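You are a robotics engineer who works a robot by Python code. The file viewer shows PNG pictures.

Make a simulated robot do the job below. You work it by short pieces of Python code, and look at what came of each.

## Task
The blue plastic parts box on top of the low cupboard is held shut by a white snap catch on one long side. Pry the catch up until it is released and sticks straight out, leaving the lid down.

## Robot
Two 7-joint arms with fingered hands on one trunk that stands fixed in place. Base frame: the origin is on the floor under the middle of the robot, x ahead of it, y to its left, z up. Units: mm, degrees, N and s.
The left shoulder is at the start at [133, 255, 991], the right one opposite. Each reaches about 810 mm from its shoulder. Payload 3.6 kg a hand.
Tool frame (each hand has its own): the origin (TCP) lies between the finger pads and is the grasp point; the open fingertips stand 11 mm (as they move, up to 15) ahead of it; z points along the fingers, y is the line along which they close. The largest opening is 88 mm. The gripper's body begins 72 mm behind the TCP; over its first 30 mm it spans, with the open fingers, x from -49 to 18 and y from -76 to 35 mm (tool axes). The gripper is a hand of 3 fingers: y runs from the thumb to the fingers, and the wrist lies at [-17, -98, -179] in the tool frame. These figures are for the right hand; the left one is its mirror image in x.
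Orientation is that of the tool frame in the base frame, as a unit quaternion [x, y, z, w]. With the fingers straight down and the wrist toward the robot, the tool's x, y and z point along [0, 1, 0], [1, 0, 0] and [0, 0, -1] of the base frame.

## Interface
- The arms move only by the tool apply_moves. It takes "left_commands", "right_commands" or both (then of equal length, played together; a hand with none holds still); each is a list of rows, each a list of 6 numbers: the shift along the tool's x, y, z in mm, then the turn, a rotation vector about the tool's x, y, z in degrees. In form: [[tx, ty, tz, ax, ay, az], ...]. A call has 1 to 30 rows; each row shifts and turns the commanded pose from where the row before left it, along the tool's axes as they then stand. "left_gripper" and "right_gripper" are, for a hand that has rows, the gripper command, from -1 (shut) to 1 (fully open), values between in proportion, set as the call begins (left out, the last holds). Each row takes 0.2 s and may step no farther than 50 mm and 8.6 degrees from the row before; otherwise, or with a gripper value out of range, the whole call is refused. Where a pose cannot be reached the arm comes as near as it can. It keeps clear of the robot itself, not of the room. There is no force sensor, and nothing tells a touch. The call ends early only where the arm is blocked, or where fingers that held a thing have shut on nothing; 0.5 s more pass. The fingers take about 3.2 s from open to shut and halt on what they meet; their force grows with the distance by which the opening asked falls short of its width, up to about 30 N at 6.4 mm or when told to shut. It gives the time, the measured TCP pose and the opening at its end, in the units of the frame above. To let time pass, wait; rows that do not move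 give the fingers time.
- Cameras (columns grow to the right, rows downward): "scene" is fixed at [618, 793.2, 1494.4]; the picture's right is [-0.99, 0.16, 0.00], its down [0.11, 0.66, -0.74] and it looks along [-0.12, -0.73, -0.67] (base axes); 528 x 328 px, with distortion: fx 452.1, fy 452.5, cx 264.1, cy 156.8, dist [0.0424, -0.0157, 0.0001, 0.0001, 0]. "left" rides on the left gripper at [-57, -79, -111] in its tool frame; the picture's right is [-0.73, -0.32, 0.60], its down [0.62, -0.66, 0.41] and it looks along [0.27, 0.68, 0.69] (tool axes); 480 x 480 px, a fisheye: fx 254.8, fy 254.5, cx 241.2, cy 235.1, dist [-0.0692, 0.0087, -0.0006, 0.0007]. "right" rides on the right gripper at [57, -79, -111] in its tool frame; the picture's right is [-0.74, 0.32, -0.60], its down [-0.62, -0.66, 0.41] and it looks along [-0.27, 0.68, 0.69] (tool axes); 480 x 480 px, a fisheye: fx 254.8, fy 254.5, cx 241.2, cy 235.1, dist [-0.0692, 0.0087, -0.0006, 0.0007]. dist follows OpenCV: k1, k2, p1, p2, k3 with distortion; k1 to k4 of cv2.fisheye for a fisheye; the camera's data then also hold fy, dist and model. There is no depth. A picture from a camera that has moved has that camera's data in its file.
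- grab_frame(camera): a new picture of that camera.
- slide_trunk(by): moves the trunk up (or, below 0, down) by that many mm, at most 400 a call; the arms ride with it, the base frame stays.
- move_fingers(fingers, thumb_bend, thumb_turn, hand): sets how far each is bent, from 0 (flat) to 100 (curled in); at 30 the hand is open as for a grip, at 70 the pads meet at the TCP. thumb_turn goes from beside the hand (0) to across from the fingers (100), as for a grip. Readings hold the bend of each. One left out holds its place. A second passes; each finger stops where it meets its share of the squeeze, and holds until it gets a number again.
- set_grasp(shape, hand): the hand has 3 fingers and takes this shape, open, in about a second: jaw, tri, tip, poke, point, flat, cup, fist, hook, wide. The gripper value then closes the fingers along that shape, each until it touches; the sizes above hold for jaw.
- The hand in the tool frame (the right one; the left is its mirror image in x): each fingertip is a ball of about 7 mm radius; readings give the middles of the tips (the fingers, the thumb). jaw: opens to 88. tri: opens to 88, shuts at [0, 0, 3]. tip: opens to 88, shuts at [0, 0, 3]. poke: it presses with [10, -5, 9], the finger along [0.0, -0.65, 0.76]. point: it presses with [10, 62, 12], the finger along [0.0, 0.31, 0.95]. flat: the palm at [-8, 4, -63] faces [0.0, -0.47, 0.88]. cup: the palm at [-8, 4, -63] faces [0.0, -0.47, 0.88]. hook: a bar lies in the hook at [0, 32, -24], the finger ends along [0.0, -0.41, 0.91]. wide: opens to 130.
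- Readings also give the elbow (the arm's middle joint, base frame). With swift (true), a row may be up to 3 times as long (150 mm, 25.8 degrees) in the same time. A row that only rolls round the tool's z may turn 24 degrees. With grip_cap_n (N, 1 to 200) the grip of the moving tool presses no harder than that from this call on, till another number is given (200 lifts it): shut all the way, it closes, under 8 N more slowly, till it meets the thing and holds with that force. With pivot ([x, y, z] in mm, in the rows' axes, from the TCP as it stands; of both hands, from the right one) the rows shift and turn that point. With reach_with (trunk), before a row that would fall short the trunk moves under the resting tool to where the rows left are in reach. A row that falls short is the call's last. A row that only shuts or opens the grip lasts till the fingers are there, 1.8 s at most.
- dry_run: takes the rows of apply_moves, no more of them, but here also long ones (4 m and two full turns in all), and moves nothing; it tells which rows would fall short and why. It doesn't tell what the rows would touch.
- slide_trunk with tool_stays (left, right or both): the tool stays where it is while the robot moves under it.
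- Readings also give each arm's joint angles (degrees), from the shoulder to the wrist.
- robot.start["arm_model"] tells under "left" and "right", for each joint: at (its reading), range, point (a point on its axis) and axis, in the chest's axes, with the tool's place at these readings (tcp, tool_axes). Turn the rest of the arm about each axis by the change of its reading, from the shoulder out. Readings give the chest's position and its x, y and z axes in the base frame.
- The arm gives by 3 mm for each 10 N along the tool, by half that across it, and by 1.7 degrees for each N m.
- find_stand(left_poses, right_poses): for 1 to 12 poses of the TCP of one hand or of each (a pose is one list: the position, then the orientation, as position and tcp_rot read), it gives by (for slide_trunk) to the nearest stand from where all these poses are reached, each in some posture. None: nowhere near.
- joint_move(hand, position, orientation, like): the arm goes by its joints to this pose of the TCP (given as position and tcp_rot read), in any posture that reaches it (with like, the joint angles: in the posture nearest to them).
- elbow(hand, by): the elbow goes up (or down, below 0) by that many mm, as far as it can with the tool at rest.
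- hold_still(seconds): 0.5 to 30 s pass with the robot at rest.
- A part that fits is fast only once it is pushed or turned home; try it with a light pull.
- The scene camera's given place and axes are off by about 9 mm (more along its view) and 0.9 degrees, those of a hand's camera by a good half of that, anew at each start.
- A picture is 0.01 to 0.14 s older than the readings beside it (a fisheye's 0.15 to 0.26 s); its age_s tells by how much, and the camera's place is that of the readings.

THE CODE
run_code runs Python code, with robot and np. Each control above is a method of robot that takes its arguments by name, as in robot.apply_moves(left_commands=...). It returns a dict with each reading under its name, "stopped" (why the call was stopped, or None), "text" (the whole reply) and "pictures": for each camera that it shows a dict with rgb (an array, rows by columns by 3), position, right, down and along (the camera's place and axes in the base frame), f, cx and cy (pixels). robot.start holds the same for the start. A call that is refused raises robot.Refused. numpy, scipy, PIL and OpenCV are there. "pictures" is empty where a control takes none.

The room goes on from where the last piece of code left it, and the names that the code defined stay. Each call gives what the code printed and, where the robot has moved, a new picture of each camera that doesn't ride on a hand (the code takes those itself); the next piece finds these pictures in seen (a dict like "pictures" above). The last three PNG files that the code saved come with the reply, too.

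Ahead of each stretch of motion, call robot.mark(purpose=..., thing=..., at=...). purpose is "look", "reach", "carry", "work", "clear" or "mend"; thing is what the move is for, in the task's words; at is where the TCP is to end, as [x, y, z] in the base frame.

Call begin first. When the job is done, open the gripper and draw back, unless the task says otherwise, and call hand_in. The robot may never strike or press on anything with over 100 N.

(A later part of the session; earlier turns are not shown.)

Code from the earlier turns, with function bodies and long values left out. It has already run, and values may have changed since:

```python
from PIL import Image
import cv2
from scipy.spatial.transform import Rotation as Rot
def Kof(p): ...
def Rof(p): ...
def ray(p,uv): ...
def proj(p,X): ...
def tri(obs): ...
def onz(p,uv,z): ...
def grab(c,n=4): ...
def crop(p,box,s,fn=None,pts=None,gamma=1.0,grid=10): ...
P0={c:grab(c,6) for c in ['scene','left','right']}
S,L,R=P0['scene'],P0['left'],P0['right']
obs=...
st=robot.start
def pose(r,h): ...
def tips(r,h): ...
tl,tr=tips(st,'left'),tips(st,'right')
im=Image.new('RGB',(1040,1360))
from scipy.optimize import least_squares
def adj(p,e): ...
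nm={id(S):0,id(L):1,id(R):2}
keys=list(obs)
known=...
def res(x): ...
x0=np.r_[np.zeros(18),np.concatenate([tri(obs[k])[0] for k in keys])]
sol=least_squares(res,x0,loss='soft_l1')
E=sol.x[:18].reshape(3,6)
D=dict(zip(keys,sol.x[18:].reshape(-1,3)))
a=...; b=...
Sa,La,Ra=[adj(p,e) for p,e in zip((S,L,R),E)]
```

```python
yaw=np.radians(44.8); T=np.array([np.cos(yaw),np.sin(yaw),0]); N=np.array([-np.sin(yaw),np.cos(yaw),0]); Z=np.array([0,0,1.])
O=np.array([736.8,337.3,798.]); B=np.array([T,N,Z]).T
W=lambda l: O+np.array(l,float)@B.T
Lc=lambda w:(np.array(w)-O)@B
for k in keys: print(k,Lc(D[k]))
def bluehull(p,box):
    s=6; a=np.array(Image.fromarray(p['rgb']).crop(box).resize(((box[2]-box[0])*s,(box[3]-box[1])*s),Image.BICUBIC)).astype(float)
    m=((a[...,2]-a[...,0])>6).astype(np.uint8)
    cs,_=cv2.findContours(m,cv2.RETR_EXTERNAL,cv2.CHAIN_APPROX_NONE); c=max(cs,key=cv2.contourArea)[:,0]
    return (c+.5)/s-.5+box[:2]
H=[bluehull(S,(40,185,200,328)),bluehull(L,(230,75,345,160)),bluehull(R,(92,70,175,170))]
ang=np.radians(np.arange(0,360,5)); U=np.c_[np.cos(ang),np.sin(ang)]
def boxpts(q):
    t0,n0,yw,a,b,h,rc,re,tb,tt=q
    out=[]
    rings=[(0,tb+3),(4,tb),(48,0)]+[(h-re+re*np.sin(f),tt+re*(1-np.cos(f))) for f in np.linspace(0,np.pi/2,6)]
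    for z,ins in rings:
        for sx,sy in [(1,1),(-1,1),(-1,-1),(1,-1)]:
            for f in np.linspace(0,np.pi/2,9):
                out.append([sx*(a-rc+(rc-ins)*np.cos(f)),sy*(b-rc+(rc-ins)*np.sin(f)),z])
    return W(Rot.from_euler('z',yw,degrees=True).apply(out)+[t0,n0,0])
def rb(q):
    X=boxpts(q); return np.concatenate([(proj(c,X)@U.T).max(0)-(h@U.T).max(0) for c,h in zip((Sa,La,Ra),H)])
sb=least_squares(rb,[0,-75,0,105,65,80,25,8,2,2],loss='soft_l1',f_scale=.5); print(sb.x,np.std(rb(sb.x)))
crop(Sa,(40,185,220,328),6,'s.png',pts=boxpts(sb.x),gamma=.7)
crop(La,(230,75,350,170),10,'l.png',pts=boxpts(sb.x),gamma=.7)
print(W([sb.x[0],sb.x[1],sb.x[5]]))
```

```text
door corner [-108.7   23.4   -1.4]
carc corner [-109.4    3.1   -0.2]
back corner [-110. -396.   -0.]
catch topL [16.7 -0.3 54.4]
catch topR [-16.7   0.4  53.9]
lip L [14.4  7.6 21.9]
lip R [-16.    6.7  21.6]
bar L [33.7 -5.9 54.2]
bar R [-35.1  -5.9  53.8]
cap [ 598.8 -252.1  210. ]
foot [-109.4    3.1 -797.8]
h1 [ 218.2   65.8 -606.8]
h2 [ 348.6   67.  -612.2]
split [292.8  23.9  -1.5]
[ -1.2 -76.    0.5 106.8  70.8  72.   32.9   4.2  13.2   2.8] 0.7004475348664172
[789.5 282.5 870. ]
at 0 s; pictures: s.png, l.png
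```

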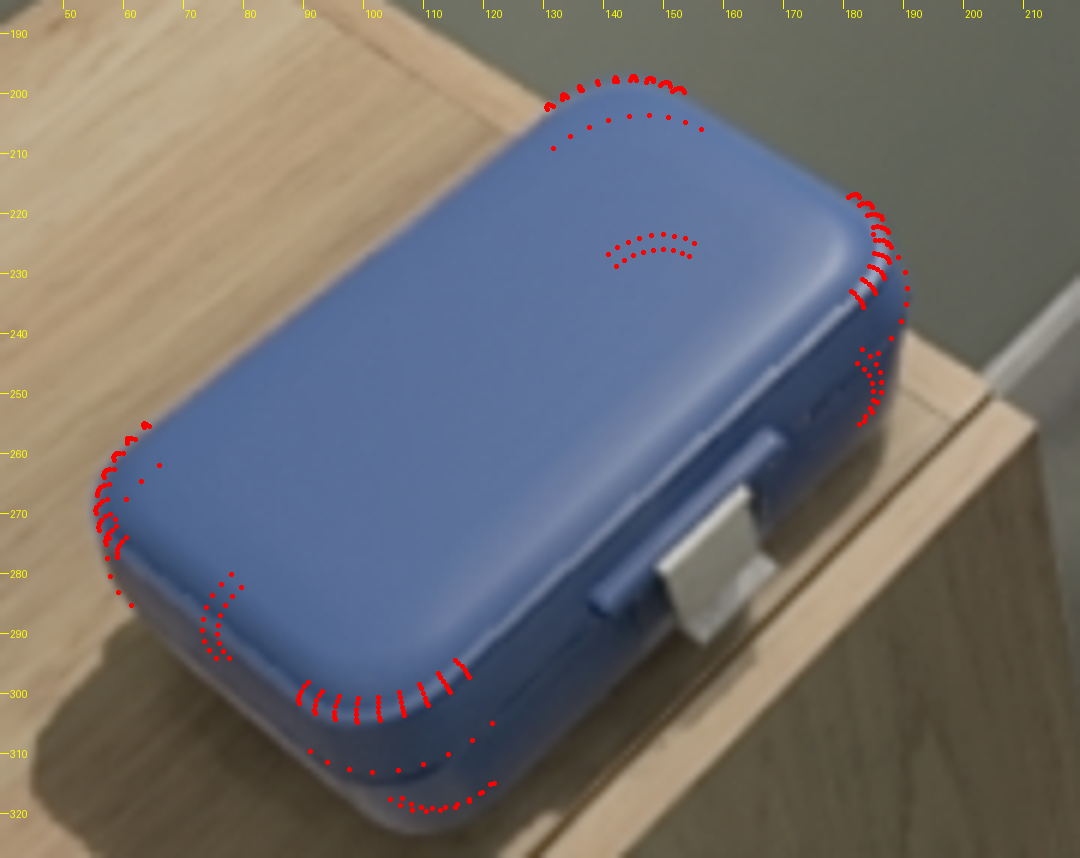

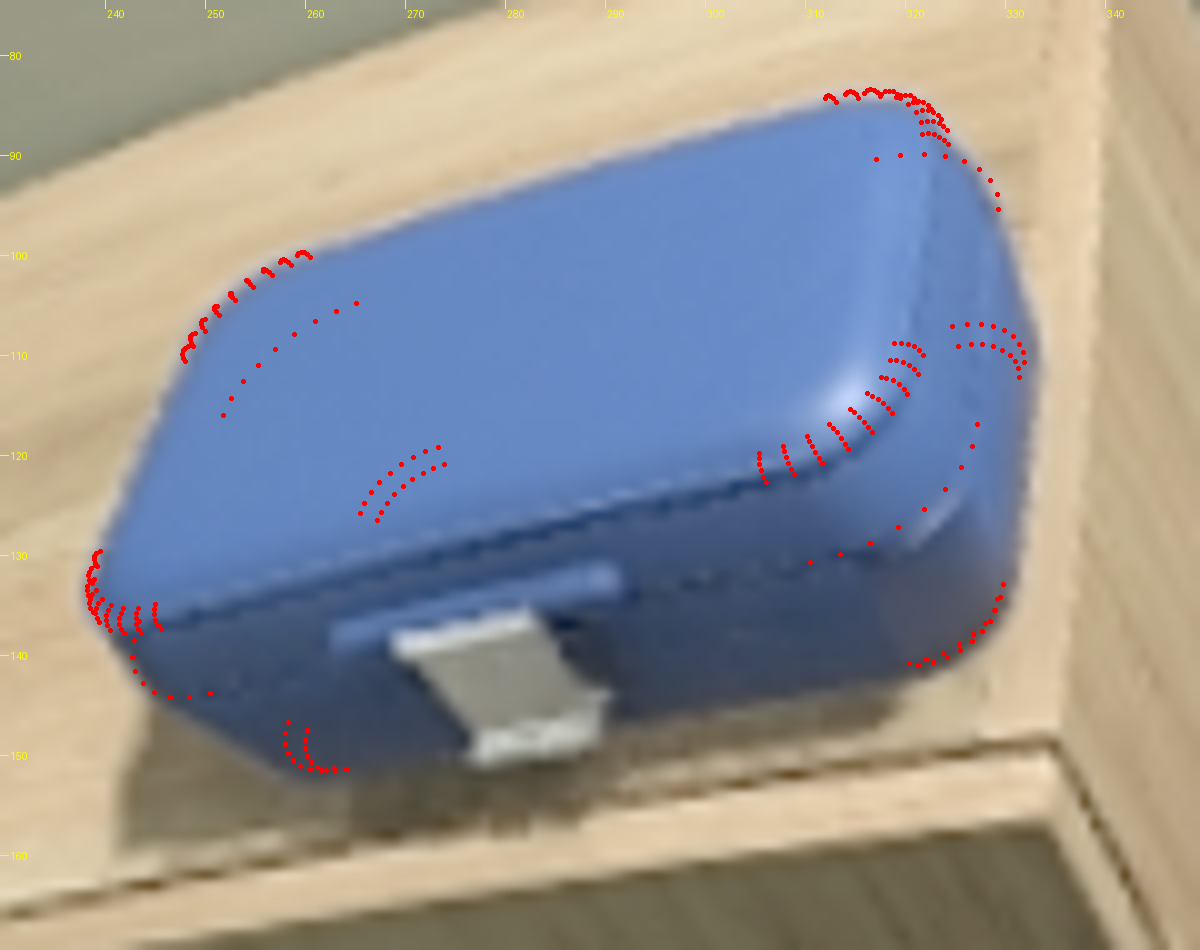

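```python
def orient(f_tool,heading,pitch,roll=0):
    # finger direction f_tool (in the tool's yz plane) goes to heading/pitch; roll 0 = palm down
    f=np.array(f_tool,float); f/=np.linalg.norm(f); x=np.array([1.,0,0]); d=np.cross(f,x)
    h,pp=np.radians([heading,pitch]); F=np.array([np.cos(h)*np.cos(pp),np.sin(h)*np.cos(pp),np.sin(pp)]); X=np.array([-np.sin(h),np.cos(h),0]); Dd=np.cross(F,X)
    M=np.array([X,Dd,F]).T@np.array([x,d,f])
    return Rot.from_rotvec(F*np.radians(roll))*Rot.from_matrix(M)
def rows_between(poses):
    out=[]
    for (p0,R0),(p1,R1) in zip(poses[:-1],poses[1:]):
        out.append([float(v) for v in np.r_[R0.inv().apply(p1-p0),np.degrees((R0.inv()*R1).as_rotvec())]])
    return out
RL=orient([0,.31,.95],-45.2,-4,180); tipL=np.array([-10,60,5.3])
pL=W([0,-4,10])-RL.apply(tipL); print(pL,RL.as_matrix().round(2).tolist())
print(robot.find_stand(left_poses=[[*pL,*RL.as_quat()]])['text'][:300])
for t_,pit in [(-20,-15),(-40,-15),(-60,-15),(-40,-25),(-60,-25),(-75,-20)]:
    RR=orient([0,.71,.70],42,pit); pR=W([t_,-55,85])-RR.apply([0,89,-18])
    r=robot.find_stand(right_poses=[[*pR,*RR.as_quat()]]); print(t_,pit,pR,r['text'][:300])
    r=robot.dry_run(right_commands=rows_between([pose(st,'right'),(pR,RR)])); print('   ',r['text'][:600])
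r=robot.dry_run(left_commands=rows_between([pose(st,'left'),(pL,RL)])); print(r['text'],r.keys())
```

```text
[718.6 341.4 864.9] [[-0.71, 0.17, 0.68], [-0.7, -0.17, -0.69], [0.0, -0.97, 0.24]]
by: -100.0
-20 -15 [710.5 238.3 823.4] by: -100.0
    every row is in reach
right fingertips at the last pose, as now bent (base frame): [[737.0, 276.0, 848.0], [750.0, 261.0, 848.0], [677.0, 208.0, 799.0]]
-40 -15 [696.3 224.3 823.4] by: -100.0
    every row is in reach
right fingertips at the last pose, as now bent (base frame): [[723.0, 262.0, 848.0], [736.0, 247.0, 848.0], [663.0, 194.0, 799.0]]
-60 -15 [682.1 210.2 823.4] by: -100.0
    every row is in reach
right fingertips at the last pose, as now bent (base frame): [[709.0, 248.0, 848.0], [722.0, 233.0, 848.0], [649.0, 180.0, 799.0]]
-40 -25 [689.3 218.  836.2] by: -100.0
    every row is in reach
right fingertips at the last pose, as now bent (base frame): [[718.0, 258.0, 853.0], [732.0, 243.0, 853.0], [653.0, 185.0, 820.0]]
-60 -25 [675.2 203.9 836.2] by: -100.0
    every row is in reach
right fingertips at the last pose, as now bent (base frame): [[704.0, 243.0, 852.0], [718.0, 229.0, 852.0], [639.0, 171.0, 820.0]]
-75 -20 [667.8 196.3 829.6] by: -100.0
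    every row is in reach
right fingertips at the last pose, as now bent (base frame): [[696.0, 235.0, 850.0], [709.0, 220.0, 850.0], [633.0, 165.0, 809.0]]
every row is in reach
left fingertips at the last pose, as now bent (base frame): [[736.0, 336.0, 819.0], [721.0, 322.0, 819.0], [709.0, 348.0, 918.0]] dict_keys(['stopped', 'text', 'every row is in reach', 'left fingertips at the last pose, as now bent (base frame)', 'pictures'])
at 0 s; pictures: scene
```

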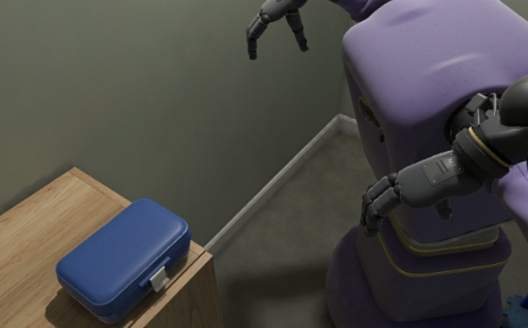

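```python
AM=st['arm_model']
def fk(h,q,r=st):
    m=AM[h]; Rm=Rot.identity(); t=np.zeros(3); pts=[]
    for i in range(7):
        pt=np.array(m['point'][i]); pts.append(Rm.apply(pt)+t)
        Ri=Rot.from_rotvec(np.array(m['axis'][i])*np.radians(q[i]-m['at'][i]))
        t=Rm.apply(pt-Ri.apply(pt))+t; Rm=Rm*Ri
    C=Rot.from_matrix(np.array(r['chest axes']).T); c=np.array(r['chest position'])
    return c+C.apply(Rm.apply(m['tcp'])+t), C*Rm*Rot.from_matrix(np.array(m['tool_axes']).T), c+C.apply(pts)
def ik(h,p,Rm,q0,r=st):
    lo,hi=np.array(AM[h]['range']).T
    def f(q):
        a,b,_=fk(h,q,r); return np.r_[a-p,3*np.degrees((b*Rm.inv()).as_rotvec()),.05*(q-q0)]
    s=least_squares(f,np.clip(q0,lo+.1,hi-.1),bounds=(lo,hi)); return s.x,np.linalg.norm(s.fun[:6])
def lerp(a,b,s): return a[0]+(b[0]-a[0])*s, a[1]*Rot.from_rotvec((a[1].inv()*b[1]).as_rotvec()*s)
print(fk('left',st['left_joint angles'])[::2],fk('right',st['right_joint angles'])[::2])
def trace(h,ps,r=st,ev=3):
    q=np.array(r[h+'_joint angles'])
    for i,(p,Rm) in enumerate(ps):
        q,e=ik(h,p,Rm,q,r); pts=fk(h,q,r)[2]
        if i%ev==ev-1 or i==len(ps)-1: print(i,q,round(e,1),'elb',pts[3],'wr',pts[5])
RR=orient([0,.71,.70],42,-20); pR=W([-35,-55,85])-RR.apply([0,89,-18])
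trace('right',[lerp(pose(st,'right'),(pR,RR),s) for s in np.linspace(0,1,13)[1:]])
trace('left',[lerp(pose(st,'left'),(pL,RL),s) for s in np.linspace(0,1,13)[1:]])
print(np.degrees((pose(st,'left')[1].inv()*RL).magnitude()),np.degrees((pose(st,'right')[1].inv()*RR).magnitude()))
```

```text
(array([ 373. ,  441.8, 1044.4]), array([[ 131.6,  186.7,  990.2],
       [ 131.6,  254.7,  990.2],
       [ 133.2,  347.8,  981.1],
       [ 150.9,  567.4,  985. ],
       [ 195.9,  550.1, 1068.9],
       [ 274.6,  458.4, 1223. ],
       [ 307.9,  458.5, 1179.2]])) (array([ 468.7,   12.8, 1072.2]), array([[ 131.8, -186.5,  990.3],
       [ 131.8, -254.5,  990.3],
       [ 211.1, -269.5, 1037.6],
       [ 395.3, -277.1, 1158.4],
       [ 403.8, -189.8, 1199.1],
       [ 370.4,   -3.9, 1250.9],
       [ 403.6,   -3.9, 1207.1]]))
2 [ 129.7    5.9  -78.7   96.8 -108.4   92.6  -99.4] 0.0 elb [ 419.  -258.2 1115.6] wr [ 419.3   24.7 1177. ]
5 [ 121.6    1.8  -85.4   89.4 -121.2   75.4 -107.1] 0.0 elb [ 434.1 -235.3 1070.4] wr [ 468.4   50.3 1103.1]
8 [ 113.1   -4.5  -90.7   74.1 -130.    55.4 -117.1] 0.0 elb [ 438.9 -200.8 1022. ] wr [ 523.9   75.9 1027.7]
11 [ 103.9  -17.2  -93.7   43.5 -124.6   30.2 -140.1] 0.1 elb [ 420.6 -134.1  972.1] wr [585.8 102.7 951.5]
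2 [ 13.9  91.4  37.9 109.9 104.9 -91.   55.8] 0.0 elb [ 156.   566.1 1014.4] wr [ 386.8  491.3 1172.3]
5 [ -4.8 101.3  31.6  98.4 123.8 -65.3  73.3] 0.0 elb [ 183.1  557.7 1051.3] wr [ 466.1  515.1 1094.7]
8 [-30.5 110.4  36.6  89.5 152.7 -43.3  81.9] 0.0 elb [ 239.6  541.1 1057.1] wr [ 522.3  510.9 1002.6]
11 [-66.  116.2  67.1  82.6 164.  -26.9 101.6] 3.5 elb [293.5 522.9 998.2] wr [567.  467.8 920.8]
152.5146602777741 48.44290003385678
at 0 s; pictures: none, as the robot has not moved
```

```python
rng=np.random.default_rng(0)
def sols(h,p,Rm,n=60):
    lo,hi=np.array(AM[h]['range']).T; out=[]
    for i in range(n):
        q,e=ik(h,p,Rm,rng.uniform(lo,hi)); q,e=ik(h,p,Rm,q)
        if e<.5: out.append((fk(h,q)[2][3],q,min((q-lo).min(),(hi-q).min())))
    out.sort(key=lambda o:(o[1][5]>0,o[0][2]))
    for e,q,m in out[::2]: print(e,q,round(m))
print('palm up');sols('left',pL,RL)
RL2=orient([0,.31,.95],-45.2,-4,-90); pL2=W([0,-4,10])-RL2.apply(tipL)
print('handshake',RL2.as_matrix().round(2).tolist()); trace('left',[lerp(pose(st,'left'),(pL2,RL2),s) for s in np.linspace(0,1,13)[1:]])
```

```text
palm up
[325.5 385.5 781.7] [ 54.3  23.6  12.6  81.9  68.3 -82.2 131.3] 33
[314.  411.6 789.4] [ 53.2  29.7   5.5  81.9  75.  -75.9 133.4] 39
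[284.1 498.1 865. ] [ 60.5  53.9 -30.8  81.9 104.8 -49.2 133.5] 39
[282.4 519.2 916. ] [ 75.7  62.2 -57.9  81.9 123.6 -37.9 126.1] 40
[283.4 522.4 931.4] [ 82.   63.7 -67.6  81.9 130.3 -35.1 122.5] 34
[285.2 524.5 948. ] [ 89.7  64.7 -78.9  81.9 138.3 -32.4 117.8] 26
[ 306.8  510.6 1034.9] [ 128.2   58.6 -136.7   81.8 -164.   -27.6   77.5] 0
[ 314.9  500.8 1053.9] [ 133.5   54.9 -147.    81.8 -149.8  -29.6   67.7] 0
[ 320.8  492.8 1065.8] [ -43.7  127.9   26.8   81.9 -141.2  -31.6   62. ] 19
[ 362.5  425.4 1115.7] [ -38.   147.    -1.6   81.9 -104.5  -49.4   44.5] 0
[337.  361.1 778.9] [  56.    18.2   18.9   81.9 -118.    87.7  -51.2] 27
[307.5 427.1 796.5] [  53.    33.4    1.    81.9 -100.8   71.9  -45.6] 43
[384.6 274.1 806.4] [  67.3   -0.2   44.1   81.9 -145.4  105.1  -66.7] 10
[283.9 499.  866.6] [ 60.8  54.3 -31.6  81.9 -74.6  48.8 -46.7] 62
[282.3 518.3 912.8] [ 74.4  61.8 -56.   81.9 -57.7  38.5 -53.2] 62
[282.4 519.2 916.1] [ 75.7  62.2 -58.   81.9 -56.4  37.9 -53.9] 62
[283.1 521.8 927.7] [ 80.5  63.4 -65.3  81.9 -51.4  35.7 -56.5] 62
[442.7 217.8 985.2] [ 107.6  -12.   104.4   81.9  148.1  106.2 -113.5] 9
[294.9 522.  997.9] [-66.  116.5  66.1  81.9 -11.4  27.2 -82.8] 0
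[ 299.7  518.  1014.7] [ 121.    61.7 -124.7   81.9    0.8   26.8  -91.6] 22
[ 309.2  507.9 1040.9] [ -49.9  122.5   40.    81.9   20.5   28.1 -105.7] 16
[ 418.   309.1 1105.1] [ 133.5    7.1  147.    81.9  107.8   78.6 -134.6] 0
[ 362.4  425.5 1115.6] [ -38.   147.    -1.5   81.9   75.4   49.4 -135.5] 0
handshake [[-0.05, 0.89, 0.45], [0.05, 0.45, -0.89], [-1.0, -0.02, -0.07]]
2 [ 21.4  74.   40.6 122.8  91.4 -91.8  40.8] 0.0 elb [158.7 559.8 924.1] wr [ 339.6  479.6 1135.4]
5 [ 22.1  62.2  24.8 119.8  82.6 -70.7  48.3] 0.0 elb [169.6 536.4 858.3] wr [ 395.6  484.  1031.6]
8 [ 27.1  44.7  11.4 109.9  74.9 -53.8  49.2] 0.0 elb [197.3 478.1 780.6] wr [453.1 467.9 916. ]
11 [ 33.   25.3   6.1  90.8  80.7 -38.7  36.1] 0.0 elb [236.3 390.7 728.1] wr [514.9 429.  797. ]
at 0 s; pictures: none, as the robot has not moved
```

```python
robot.mark(purpose='reach',thing='lid of the blue parts box',at=[float(v) for v in pR])
r=robot.set_grasp(shape='flat',hand='right')
robot.mark(purpose='reach',thing='white snap catch',at=[float(v) for v in pL])
r=robot.set_grasp(shape='point',hand='left'); print(r['text'])
EI={'scene':0,'left':1,'right':2}
def cams(n=4): return [adj(grab(c,n),E[EI[c]]) for c in ['scene','left','right']]
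s1,l1,r1=cams()
crop(s1,(200,0,528,280),4,'s.png',pts=np.r_[tips(r,'left'),tips(r,'right')],gamma=.7,grid=20)
crop(l1,(0,0,480,480),2,'l.png',pts=tips(r,'left'),gamma=.8,grid=40)
crop(r1,(0,0,480,480),2,'r.png',pts=tips(r,'right'),gamma=.7,grid=40)
```

```text
clock: 2.5
left_position: [379.2, 443.7, 1042.1]
left_tcp_rot: [0.707, 0.707, -0.002, -0.001]
left_finger_gap: 82.7
left_shape: point
left_bend: [57.0, 96.0, 57.0]
left_fingertips: [[-9.9, 18.0, 7.8], [10.8, 17.3, 7.8], [-19.7, 23.3, -20.3]]
left_joint angles: [26.6, 84.4, 51.5, 122.3, 98.8, -112.6, 30.4]
left_elbow: [152.1, 569.5, 984.9]
right_position: [473.9, 14.5, 1069.7]
right_tcp_rot: [0.707, 0.707, -0.001, 0.0]
right_finger_gap: 0.0
right_shape: flat
right_bend: [0.0, 32.0, 0.0]
right_fingertips: [[9.6, 89.4, -17.8], [-9.8, 89.1, -17.8], [34.3, 47.0, -40.7]]
right_joint angles: [138.0, 9.1, -71.4, 99.2, -93.5, 108.3, -91.4]
right_elbow: [394.9, -275.7, 1159.6]
trunk travel left (down, up): [-138.0, 619.0]
chest position: [116.5, 1.3, 994.9]
chest axes: [[0.9544, -0.0004, -0.2987], [0.0, 1.0, -0.0013], [0.2987, 0.0013, 0.9544]]
at 2 s; pictures: scene, s.png, l.png, r.png
```

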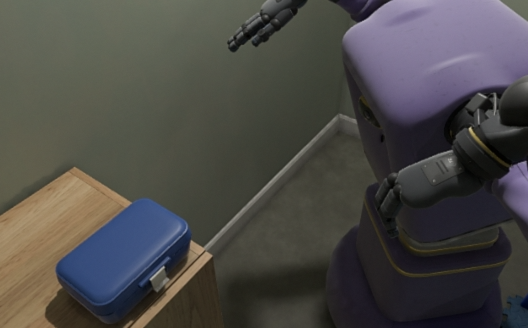

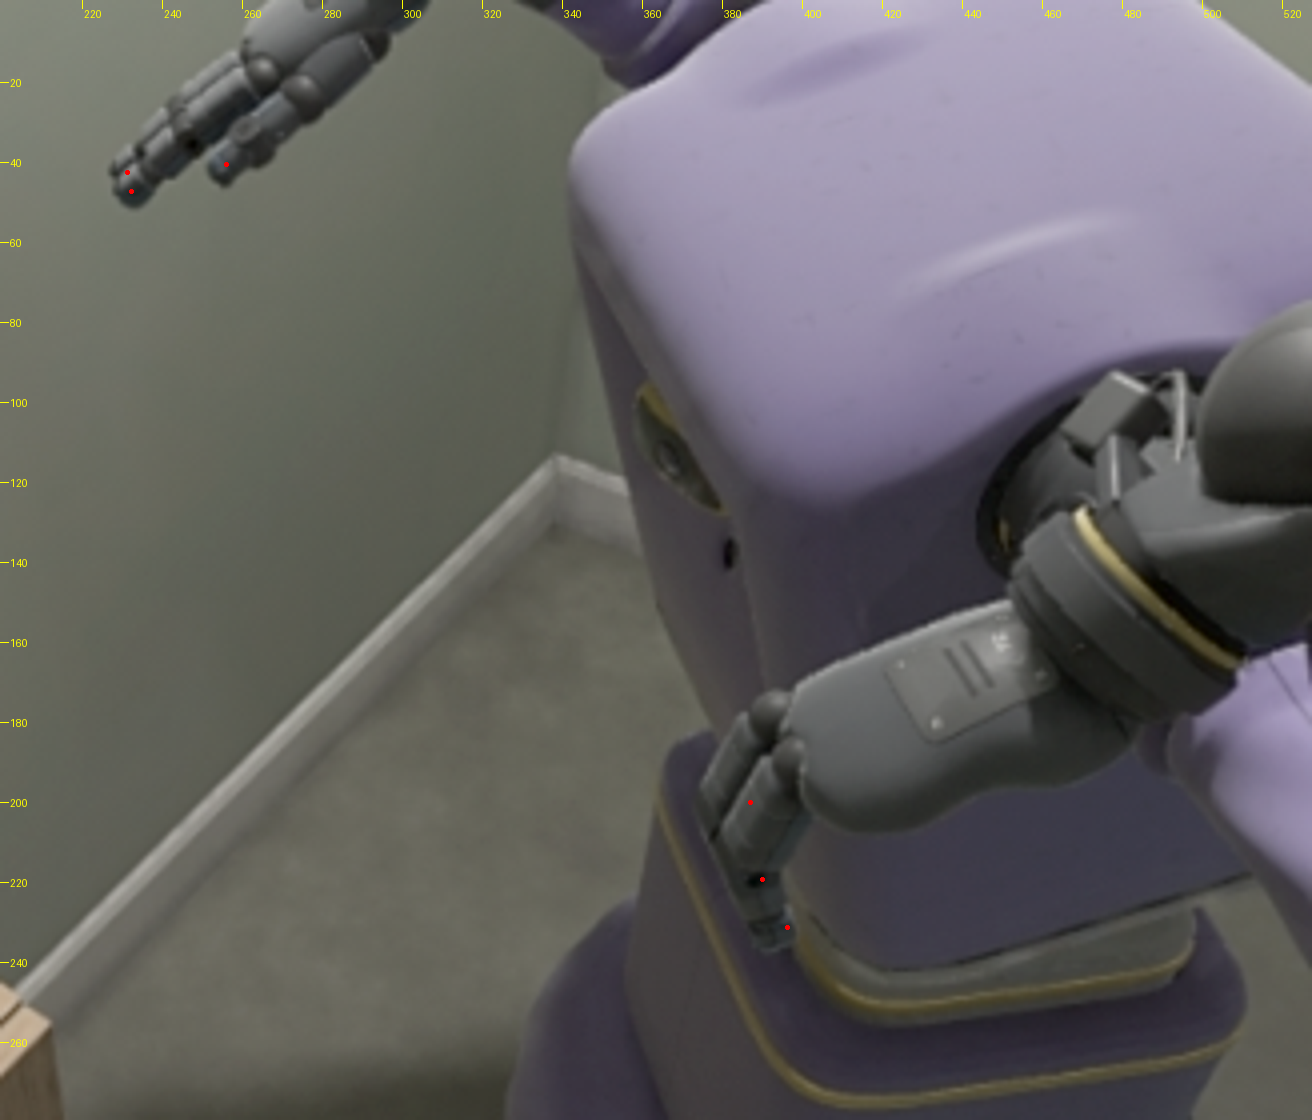

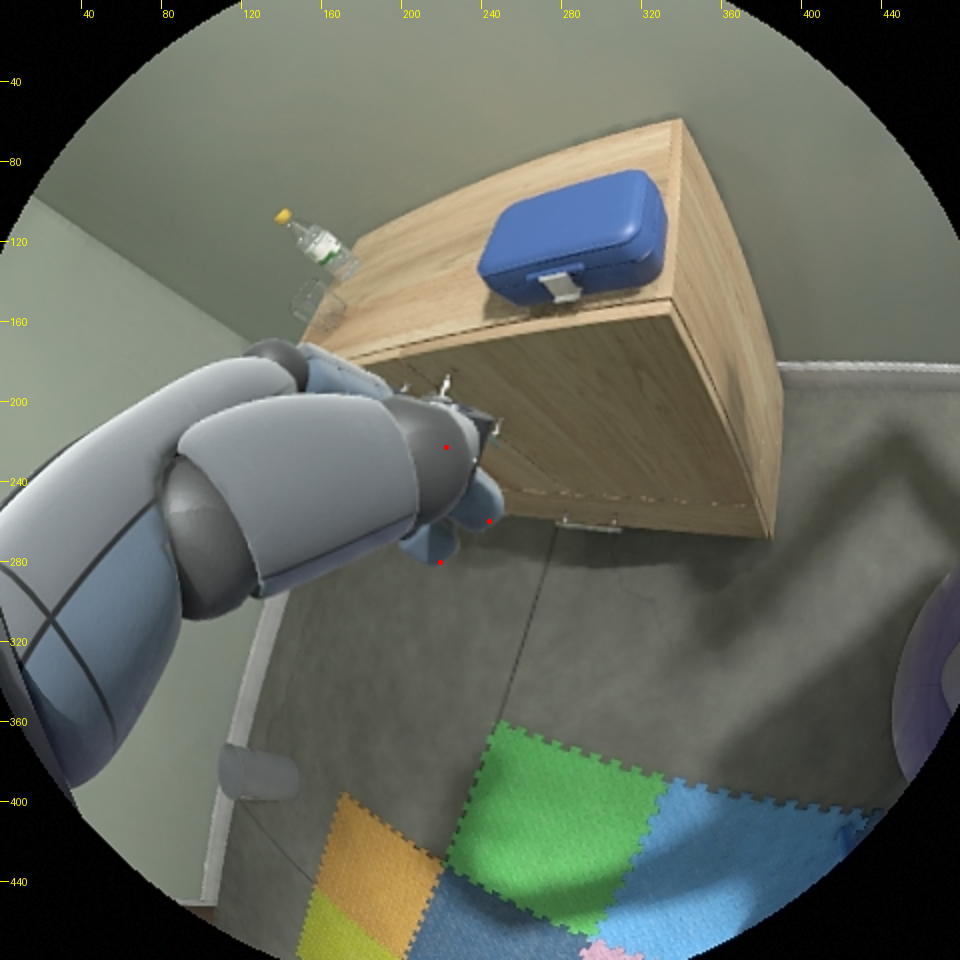

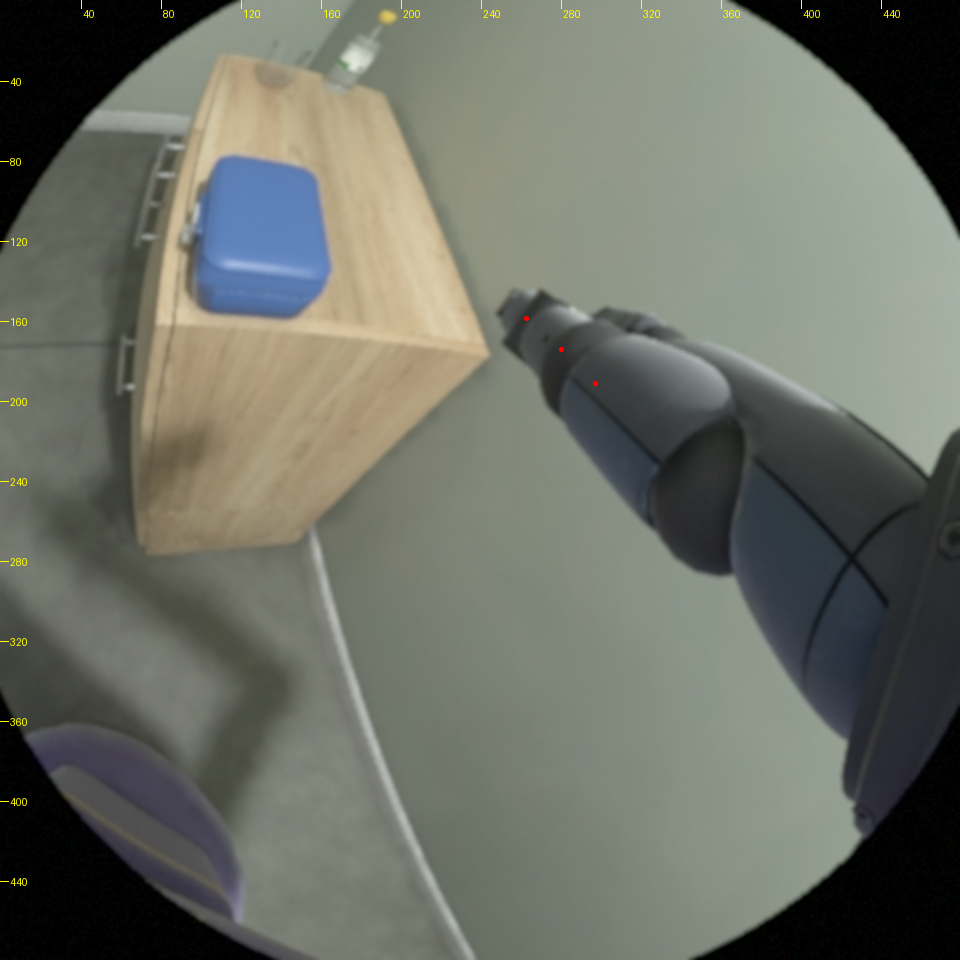

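```python
r=robot.grab_frame(camera='left'); print(r['text'])
s1,l1,r1=cams(2)
crop(s1,(340,140,480,260),8,'s.png',pts=np.r_[tips(r,'left')],gamma=.7,grid=20)
crop(l1,(100,140,300,320),5,'l.png',pts=tips(r,'left'),gamma=.8,grid=20)
```

```text
taken
Traceback (most recent call last):
  File "code11", line 4, in <module>
    crop(s1,(340,140,480,260),8,'s.png',pts=np.r_[tips(r,'left')],gamma=.7,grid=20)
                                                  ~~~~^^^^^^^^^^
  File "code4", line 5, in tips
    p,Rm=pose(r,h); return p+Rm.apply(np.array(r[h+'_fingertips']))
         ~~~~^^^^^
  File "code4", line 3, in pose
    def pose(r,h): return np.array(r[h+'_position'],float),Rot.from_quat(r[h+'_tcp_rot'])
                                   ~^^^^^^^^^^^^^^^
KeyError: 'left_position'
at 2 s; pictures: none, as the robot has not moved
```

```python
r=robot.hold_still(seconds=0.5); print(r['text'])
s1,l1,r1=cams(2)
crop(s1,(340,140,480,260),8,'s.png',pts=np.r_[tips(r,'left')],gamma=.7,grid=20)
crop(l1,(100,140,300,320),5,'l.png',pts=tips(r,'left'),gamma=.8,grid=20)
```

```text
clock: 3.0
left_position: [379.2, 443.7, 1042.1]
left_tcp_rot: [0.707, 0.707, -0.002, -0.001]
left_finger_gap: 82.7
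left_shape: point
left_bend: [63.0, 96.0, 59.0]
left_fingertips: [[-9.3, 11.5, 6.5], [10.1, 11.9, 6.2], [-19.9, 22.6, -20.4]]
left_joint angles: [26.6, 84.4, 51.5, 122.3, 98.8, -112.6, 30.4]
left_elbow: [152.1, 569.5, 984.9]
right_position: [473.9, 14.5, 1069.7]
right_tcp_rot: [0.707, 0.707, -0.001, 0.0]
right_finger_gap: 0.0
right_shape: flat
right_bend: [0.0, 32.0, 1.0]
right_fingertips: [[9.6, 89.4, -17.8], [-9.8, 89.1, -17.8], [34.6, 48.0, -39.9]]
right_joint angles: [138.0, 9.1, -71.4, 99.2, -93.5, 108.3, -91.4]
right_elbow: [394.9, -275.7, 1159.6]
trunk travel left (down, up): [-138.0, 619.0]
chest position: [116.6, 1.3, 994.9]
chest axes: [[0.9543, -0.0004, -0.2987], [0.0, 1.0, -0.0013], [0.2987, 0.0013, 0.9543]]
at 3 s; pictures: scene, s.png, l.png
```

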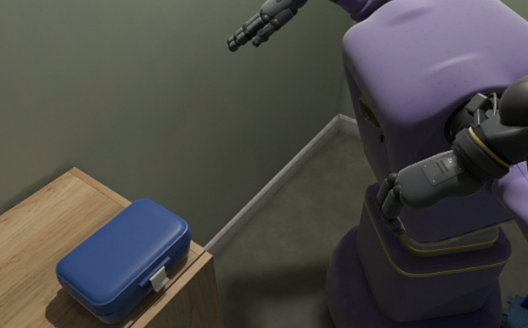

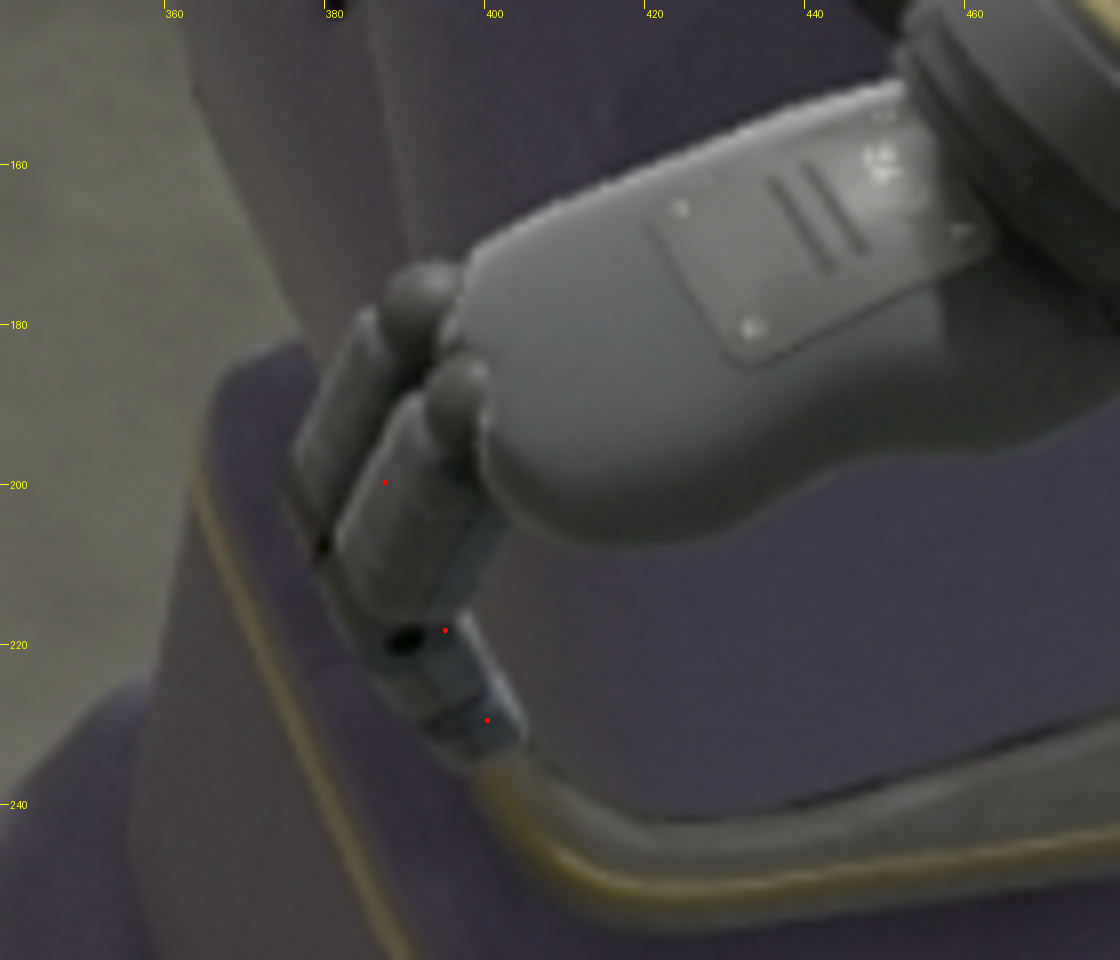

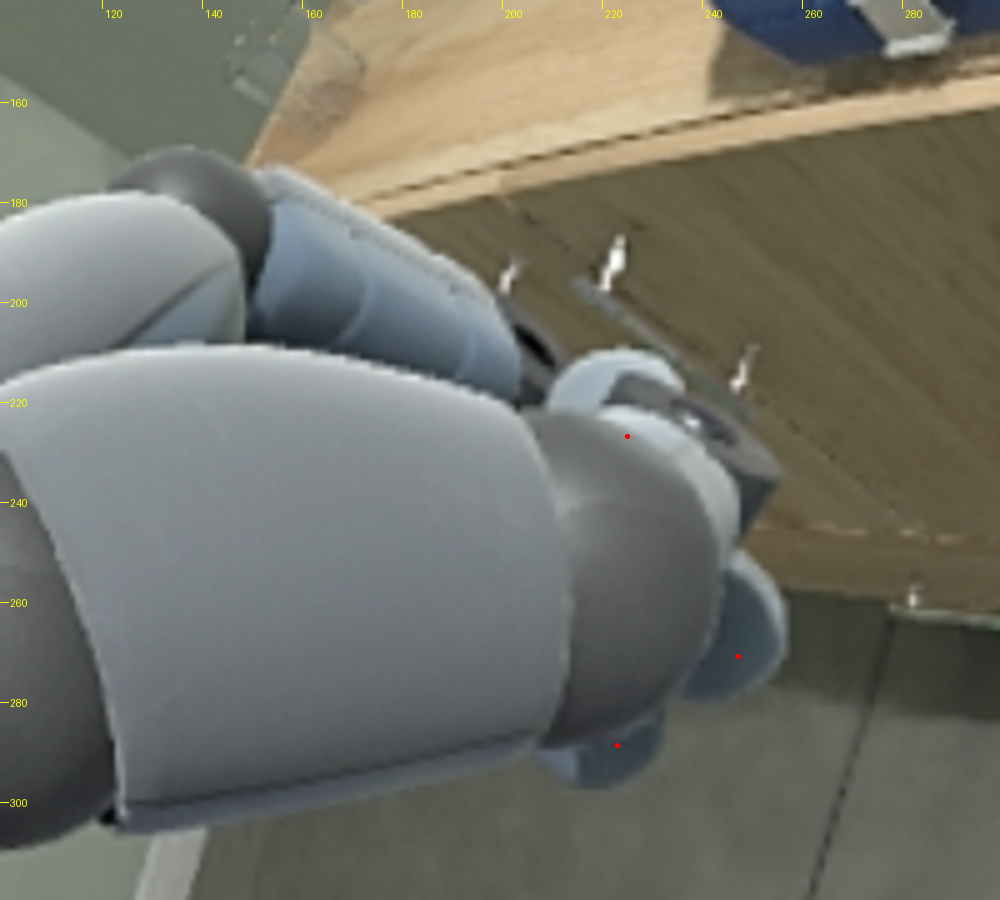

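```python
robot.mark(purpose='mend',thing='white snap catch',at=[379.2,443.7,1042.1])
r=robot.set_grasp(shape='wide',hand='left'); print(r['text'])
s1,l1,r1=cams(2)
crop(s1,(330,140,480,260),8,'s.png',pts=np.r_[tips(r,'left')],gamma=.7,grid=20)
crop(l1,(60,120,360,460),3,'l.png',pts=tips(r,'left'),gamma=.8,grid=20)
```

```text
clock: 3.9
left_position: [379.2, 443.7, 1042.1]
left_tcp_rot: [0.707, 0.707, -0.002, -0.001]
left_finger_gap: 104.7
left_shape: wide
left_bend: [16.0, 1.0, 86.0]
left_fingertips: [[-10.3, 70.6, -8.3], [10.0, 70.0, -7.8], [-4.2, -70.0, -10.2]]
left_joint angles: [26.6, 84.4, 51.5, 122.3, 98.8, -112.6, 30.4]
left_elbow: [152.1, 569.5, 984.9]
right_position: [473.9, 14.5, 1069.7]
right_tcp_rot: [0.707, 0.707, -0.001, 0.0]
right_finger_gap: 0.0
right_shape: flat
right_bend: [0.0, 33.0, 0.0]
right_fingertips: [[10.1, 89.0, -19.6], [-9.5, 89.5, -19.7], [33.9, 48.0, -40.1]]
right_joint angles: [138.0, 9.1, -71.4, 99.2, -93.5, 108.3, -91.4]
right_elbow: [394.9, -275.7, 1159.6]
trunk travel left (down, up): [-138.0, 619.0]
chest position: [116.5, 1.3, 994.9]
chest axes: [[0.9544, -0.0004, -0.2987], [0.0, 1.0, -0.0013], [0.2987, 0.0013, 0.9543]]
at 4 s; pictures: scene, s.png, l.png
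```

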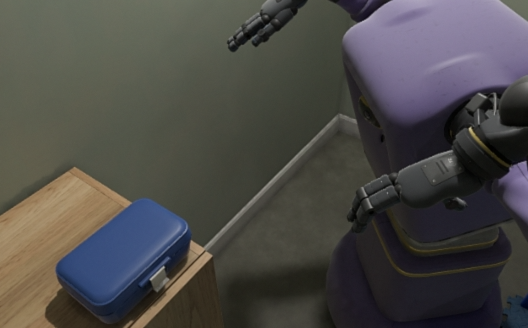

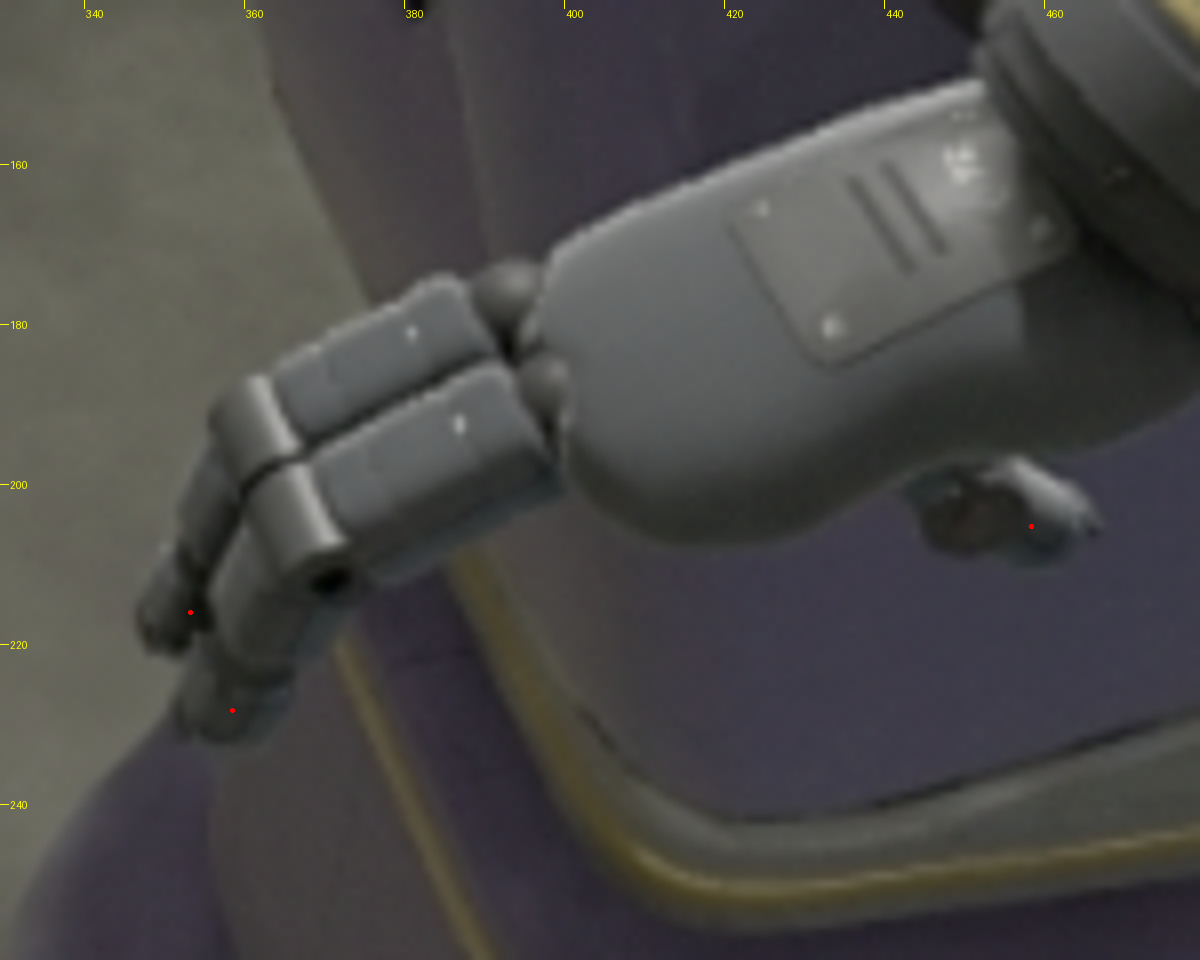

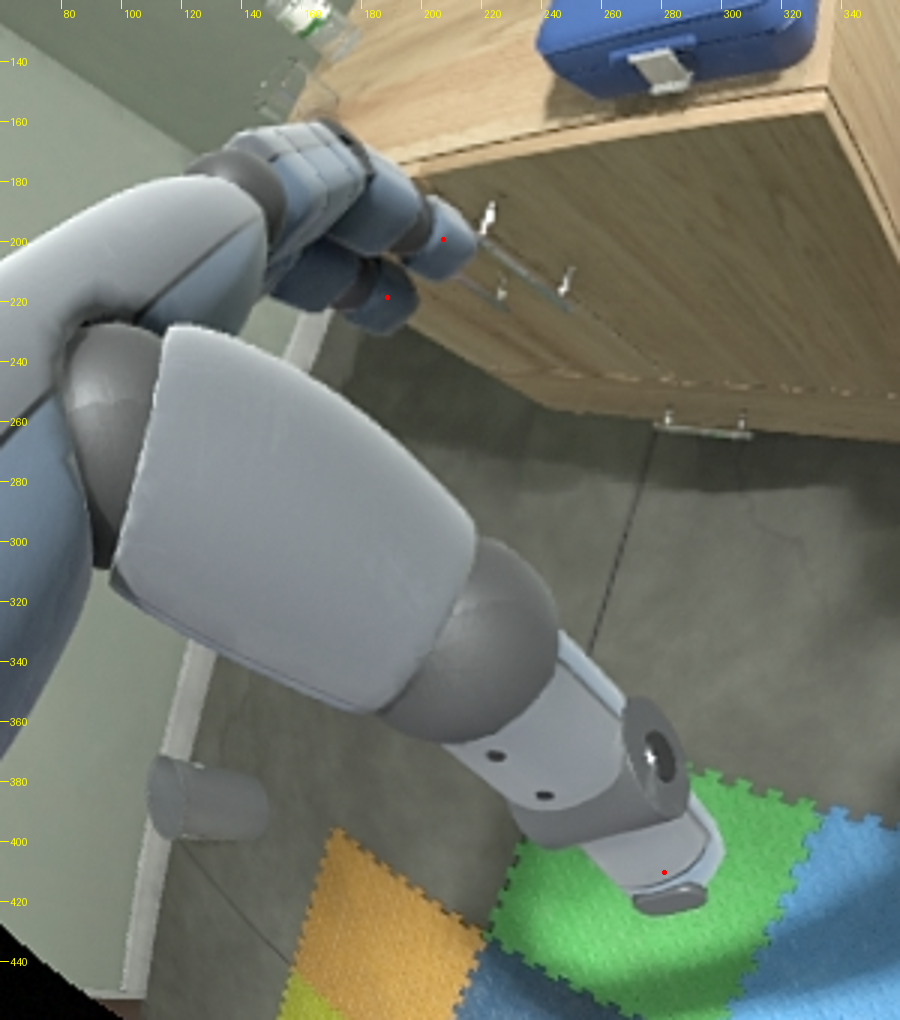

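```python
def onplane(p,uv,P,nv):
    o,d=ray(p,uv); return o+d*np.dot(P-o,nv)/np.dot(d,nv)
def ontoolx(p,uv,ps,x):
    ax=ps[1].apply([1,0,0]); return ps[1].inv().apply(onplane(p,uv,ps[0]+ax*x,ax)-ps[0])
pl=pose(r,'left')
print('PIP wide',ontoolx(s1,(370.5,211.7),pl,19),ontoolx(l1,(174.3,166.5),pl,-19),'tip',ontoolx(s1,(357.5,227),pl,10),ontoolx(l1,(207,199),pl,-10))
print('PIP jaw',ontoolx(Sa,(377,216),pl,19),ontoolx(La,(188.7,182.5),pl,-19),'tip',ontoolx(Sa,(371.3,232),pl,10))
print('MCP',ontoolx(s1,(392.5,177),pl,-10),ontoolx(l1,(136,187),pl,-10))
```

```text
PIP wide [ 19.   63.4 -48.4] [-19.   57.6 -49.8] tip [ 10.   71.8 -10.7] [-10.   71.5  -8. ]
PIP jaw [ 19.   53.8 -38.7] [-19.   47.4 -38.1] tip [10.  51.6  3.3]
MCP [-10.   29.4 -72.9] [-10.   27.2 -70.2]
at 4 s; pictures: none, as the robot has not moved
```

```python
tipL=np.array([0,72,-9.]); tipR=np.array([0,89.2,-18.8])
RL=orient([0,.30,.954],-45.2,-3,180); RR=orient([0,.71,.70],42,-24)
PL=lambda l:(W(l)-RL.apply(tipL),RL)
PR=lambda l:(W(l)-RR.apply(tipR),RR)
def prof(n,k=4):
    v=np.minimum(1,np.minimum(np.arange(1,n+1),np.arange(n,0,-1))/(k+1.)); return np.cumsum(v)/v.sum()
cmd={'left':pose(r,'left'),'right':pose(r,'right')}
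ss=prof(24)
pathL=[lerp(cmd['left'],PL([0,45,18]),s) for s in ss]; pathR=[lerp(cmd['right'],PR([-40,-55,108]),s) for s in ss]
for a,b in list(zip(pathL,pathR))[2::3]: print(Lc(a[0]+a[1].apply(tipL)),Lc(b[0]+b[1].apply(tipR)))
rl=rows_between([cmd['left']]+pathL+[PL([0,-5,10]),PL([0,20,25]),PL([0,28,48])]); rr=rows_between([cmd['right']]+pathR+[PR([-38,-55,80])]*3)
print(np.abs(np.linalg.norm(np.array(rl)[:,3:],axis=1)).max())
print(robot.dry_run(left_commands=rl,right_commands=rr)['text'])
trace('right',pathR+[PR([-38,-55,80])],r,ev=8)
```

```text
[-111.6  265.7  239.5] [-330.6 -104.1  279.5]
[-78.5 240.6 205.4] [-284.3  -97.8  254.1]
[-50.6 212.9 165.7] [-235.9  -90.4  226.9]
[-30.5 182.5 125.4] [-188.6  -82.6  199.7]
[-17.4 147.6  87.2] [-142.6  -74.5  172.4]
[ -9.  107.2  53.4] [-97.8 -66.2 145. ]
[-2.8 64.6 27.3] [-57.1 -58.3 119.1]
[-0. 45. 18.] [-40. -55. 108.]
7.631714538118558
every row is in reach
left fingertips at the last pose, as now bent (base frame): [[723.0, 363.0, 850.0], [708.0, 349.0, 850.0], [690.0, 385.0, 987.0]]
right fingertips at the last pose, as now bent (base frame): [[741.0, 278.0, 881.0], [754.0, 263.0, 881.0], [691.0, 265.0, 886.0]]
7 [ 128.7    4.9  -79.1   94.4 -109.4   90.4 -102.4] 0.0 elb [ 421.1 -252.8 1110.6] wr [ 430.    29.8 1173. ]
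15 [ 116.6   -3.4  -87.1   76.3 -123.4   62.8 -119.4] 0.0 elb [ 437.1 -207.1 1042.4] wr [ 514.    70.7 1069.1]
23 [ 106.5  -17.1  -88.7   43.9 -118.3   37.6 -147.7] 0.0 elb [ 421.4 -135.   987.7] wr [586.4 102.8 990.1]
24 [ 103.7  -17.9  -90.1   42.1 -120.1   35.  -147.3] 0.0 elb [ 419.1 -130.8  972.7] wr [587.8 104.2 962.1]
at 4 s; pictures: scene
```

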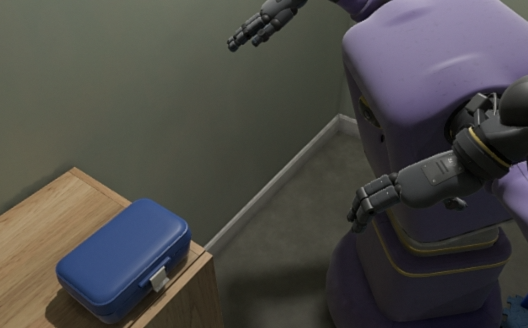

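```python
fl=lambda v:[float(x) for x in v]
def go(left=None,right=None,**kw):
    a={}
    if left: a['left_commands']=rows_between([cmd['left']]+left)
    if right: a['right_commands']=rows_between([cmd['right']]+right)
    r=robot.apply_moves(**a,**kw)
    if left: cmd['left']=left[-1]
    if right: cmd['right']=right[-1]
    rep(r); return r
def rep(r):
    print('stopped:',r['stopped'],'clock',r['clock'])
    for h in ['left','right']:
        p,Rm=pose(r,h)
        print(h,'err(local)',(p-cmd[h][0])@B,np.degrees((Rm*cmd[h][1].inv()).as_rotvec())@B,'tips',Lc(tips(r,h)).round(1).tolist(),r[h+'_bend'],r[h+'_fingertips'][:2])
robot.mark(purpose='reach',thing='white snap catch',at=fl(pathL[-1][0]))
r=go(pathL,pathR); print(r['text'])
s2,l2,r2=cams(4); rd2=r
crop(l2,(0,0,480,480),2,'l.png',pts=tips(r,'left'),gamma=.8,grid=40)
crop(r2,(0,0,480,480),2,'r.png',pts=tips(r,'left'),gamma=.7,grid=40)
crop(s2,(40,150,320,328),5,'s.png',pts=np.r_[tips(r,'left'),tips(r,'right')],gamma=.7,grid=20)
```

```text
stopped: None clock 10.0
left err(local) [-0.6 -0.4  2. ] [-0.1 -0.2  0.1] tips [[9.6, 46.9, 19.5], [-10.6, 46.5, 19.1], [-0.9, 84.1, 158.8]] [15.0, 0.0, 100.0] [[-9.9, 72.0, -11.5], [10.3, 72.4, -11.2]]
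right err(local) [-1.  -0.6  3.1] [-0.1 -0.1  0. ] tips [[-41.1, -45.4, 111.9], [-41.6, -65.0, 112.2], [-85.5, -19.4, 116.5]] [0.0, 33.0, 0.0] [[10.1, 89.0, -19.6], [-9.5, 89.5, -19.7]]
clock: 10.0
left_position: [698.4, 375.1, 890.0]
left_tcp_rot: [0.232, -0.566, 0.731, -0.303]
left_finger_gap: 129.9
left_shape: wide
left_bend: [15.0, 0.0, 100.0]
left_fingertips: [[-9.9, 72.0, -11.5], [10.3, 72.4, -11.2], [0.0, -72.3, -12.4]]
left_joint angles: [-59.1, 109.4, 63.6, 86.1, 164.0, -31.0, 101.3]
left_elbow: [261.1, 541.0, 1008.1]
right_position: [689.7, 217.5, 860.1]
right_tcp_rot: [0.4, 0.899, 0.164, 0.074]
right_finger_gap: 0.0
right_shape: flat
right_bend: [0.0, 33.0, 0.0]
right_fingertips: [[10.1, 89.0, -19.6], [-9.5, 89.5, -19.7], [33.9, 48.0, -40.1]]
right_joint angles: [109.6, -14.8, -92.9, 49.3, -118.0, 37.2, -141.6]
right_elbow: [428.1, -149.3, 1000.3]
left joints allow a turn about the tool's z of: [150.0, -10.0]
right joints allow a turn about the tool's z of: [30.0, -10.0]
trunk travel left (down, up): [-138.0, 619.0]
chest position: [118.7, 1.9, 994.0]
chest axes: [[0.9535, -0.0005, -0.3012], [0.0, 1.0, -0.0016], [0.3012, 0.0016, 0.9535]]
at 10 s; pictures: scene, l.png, r.png, s.png
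```

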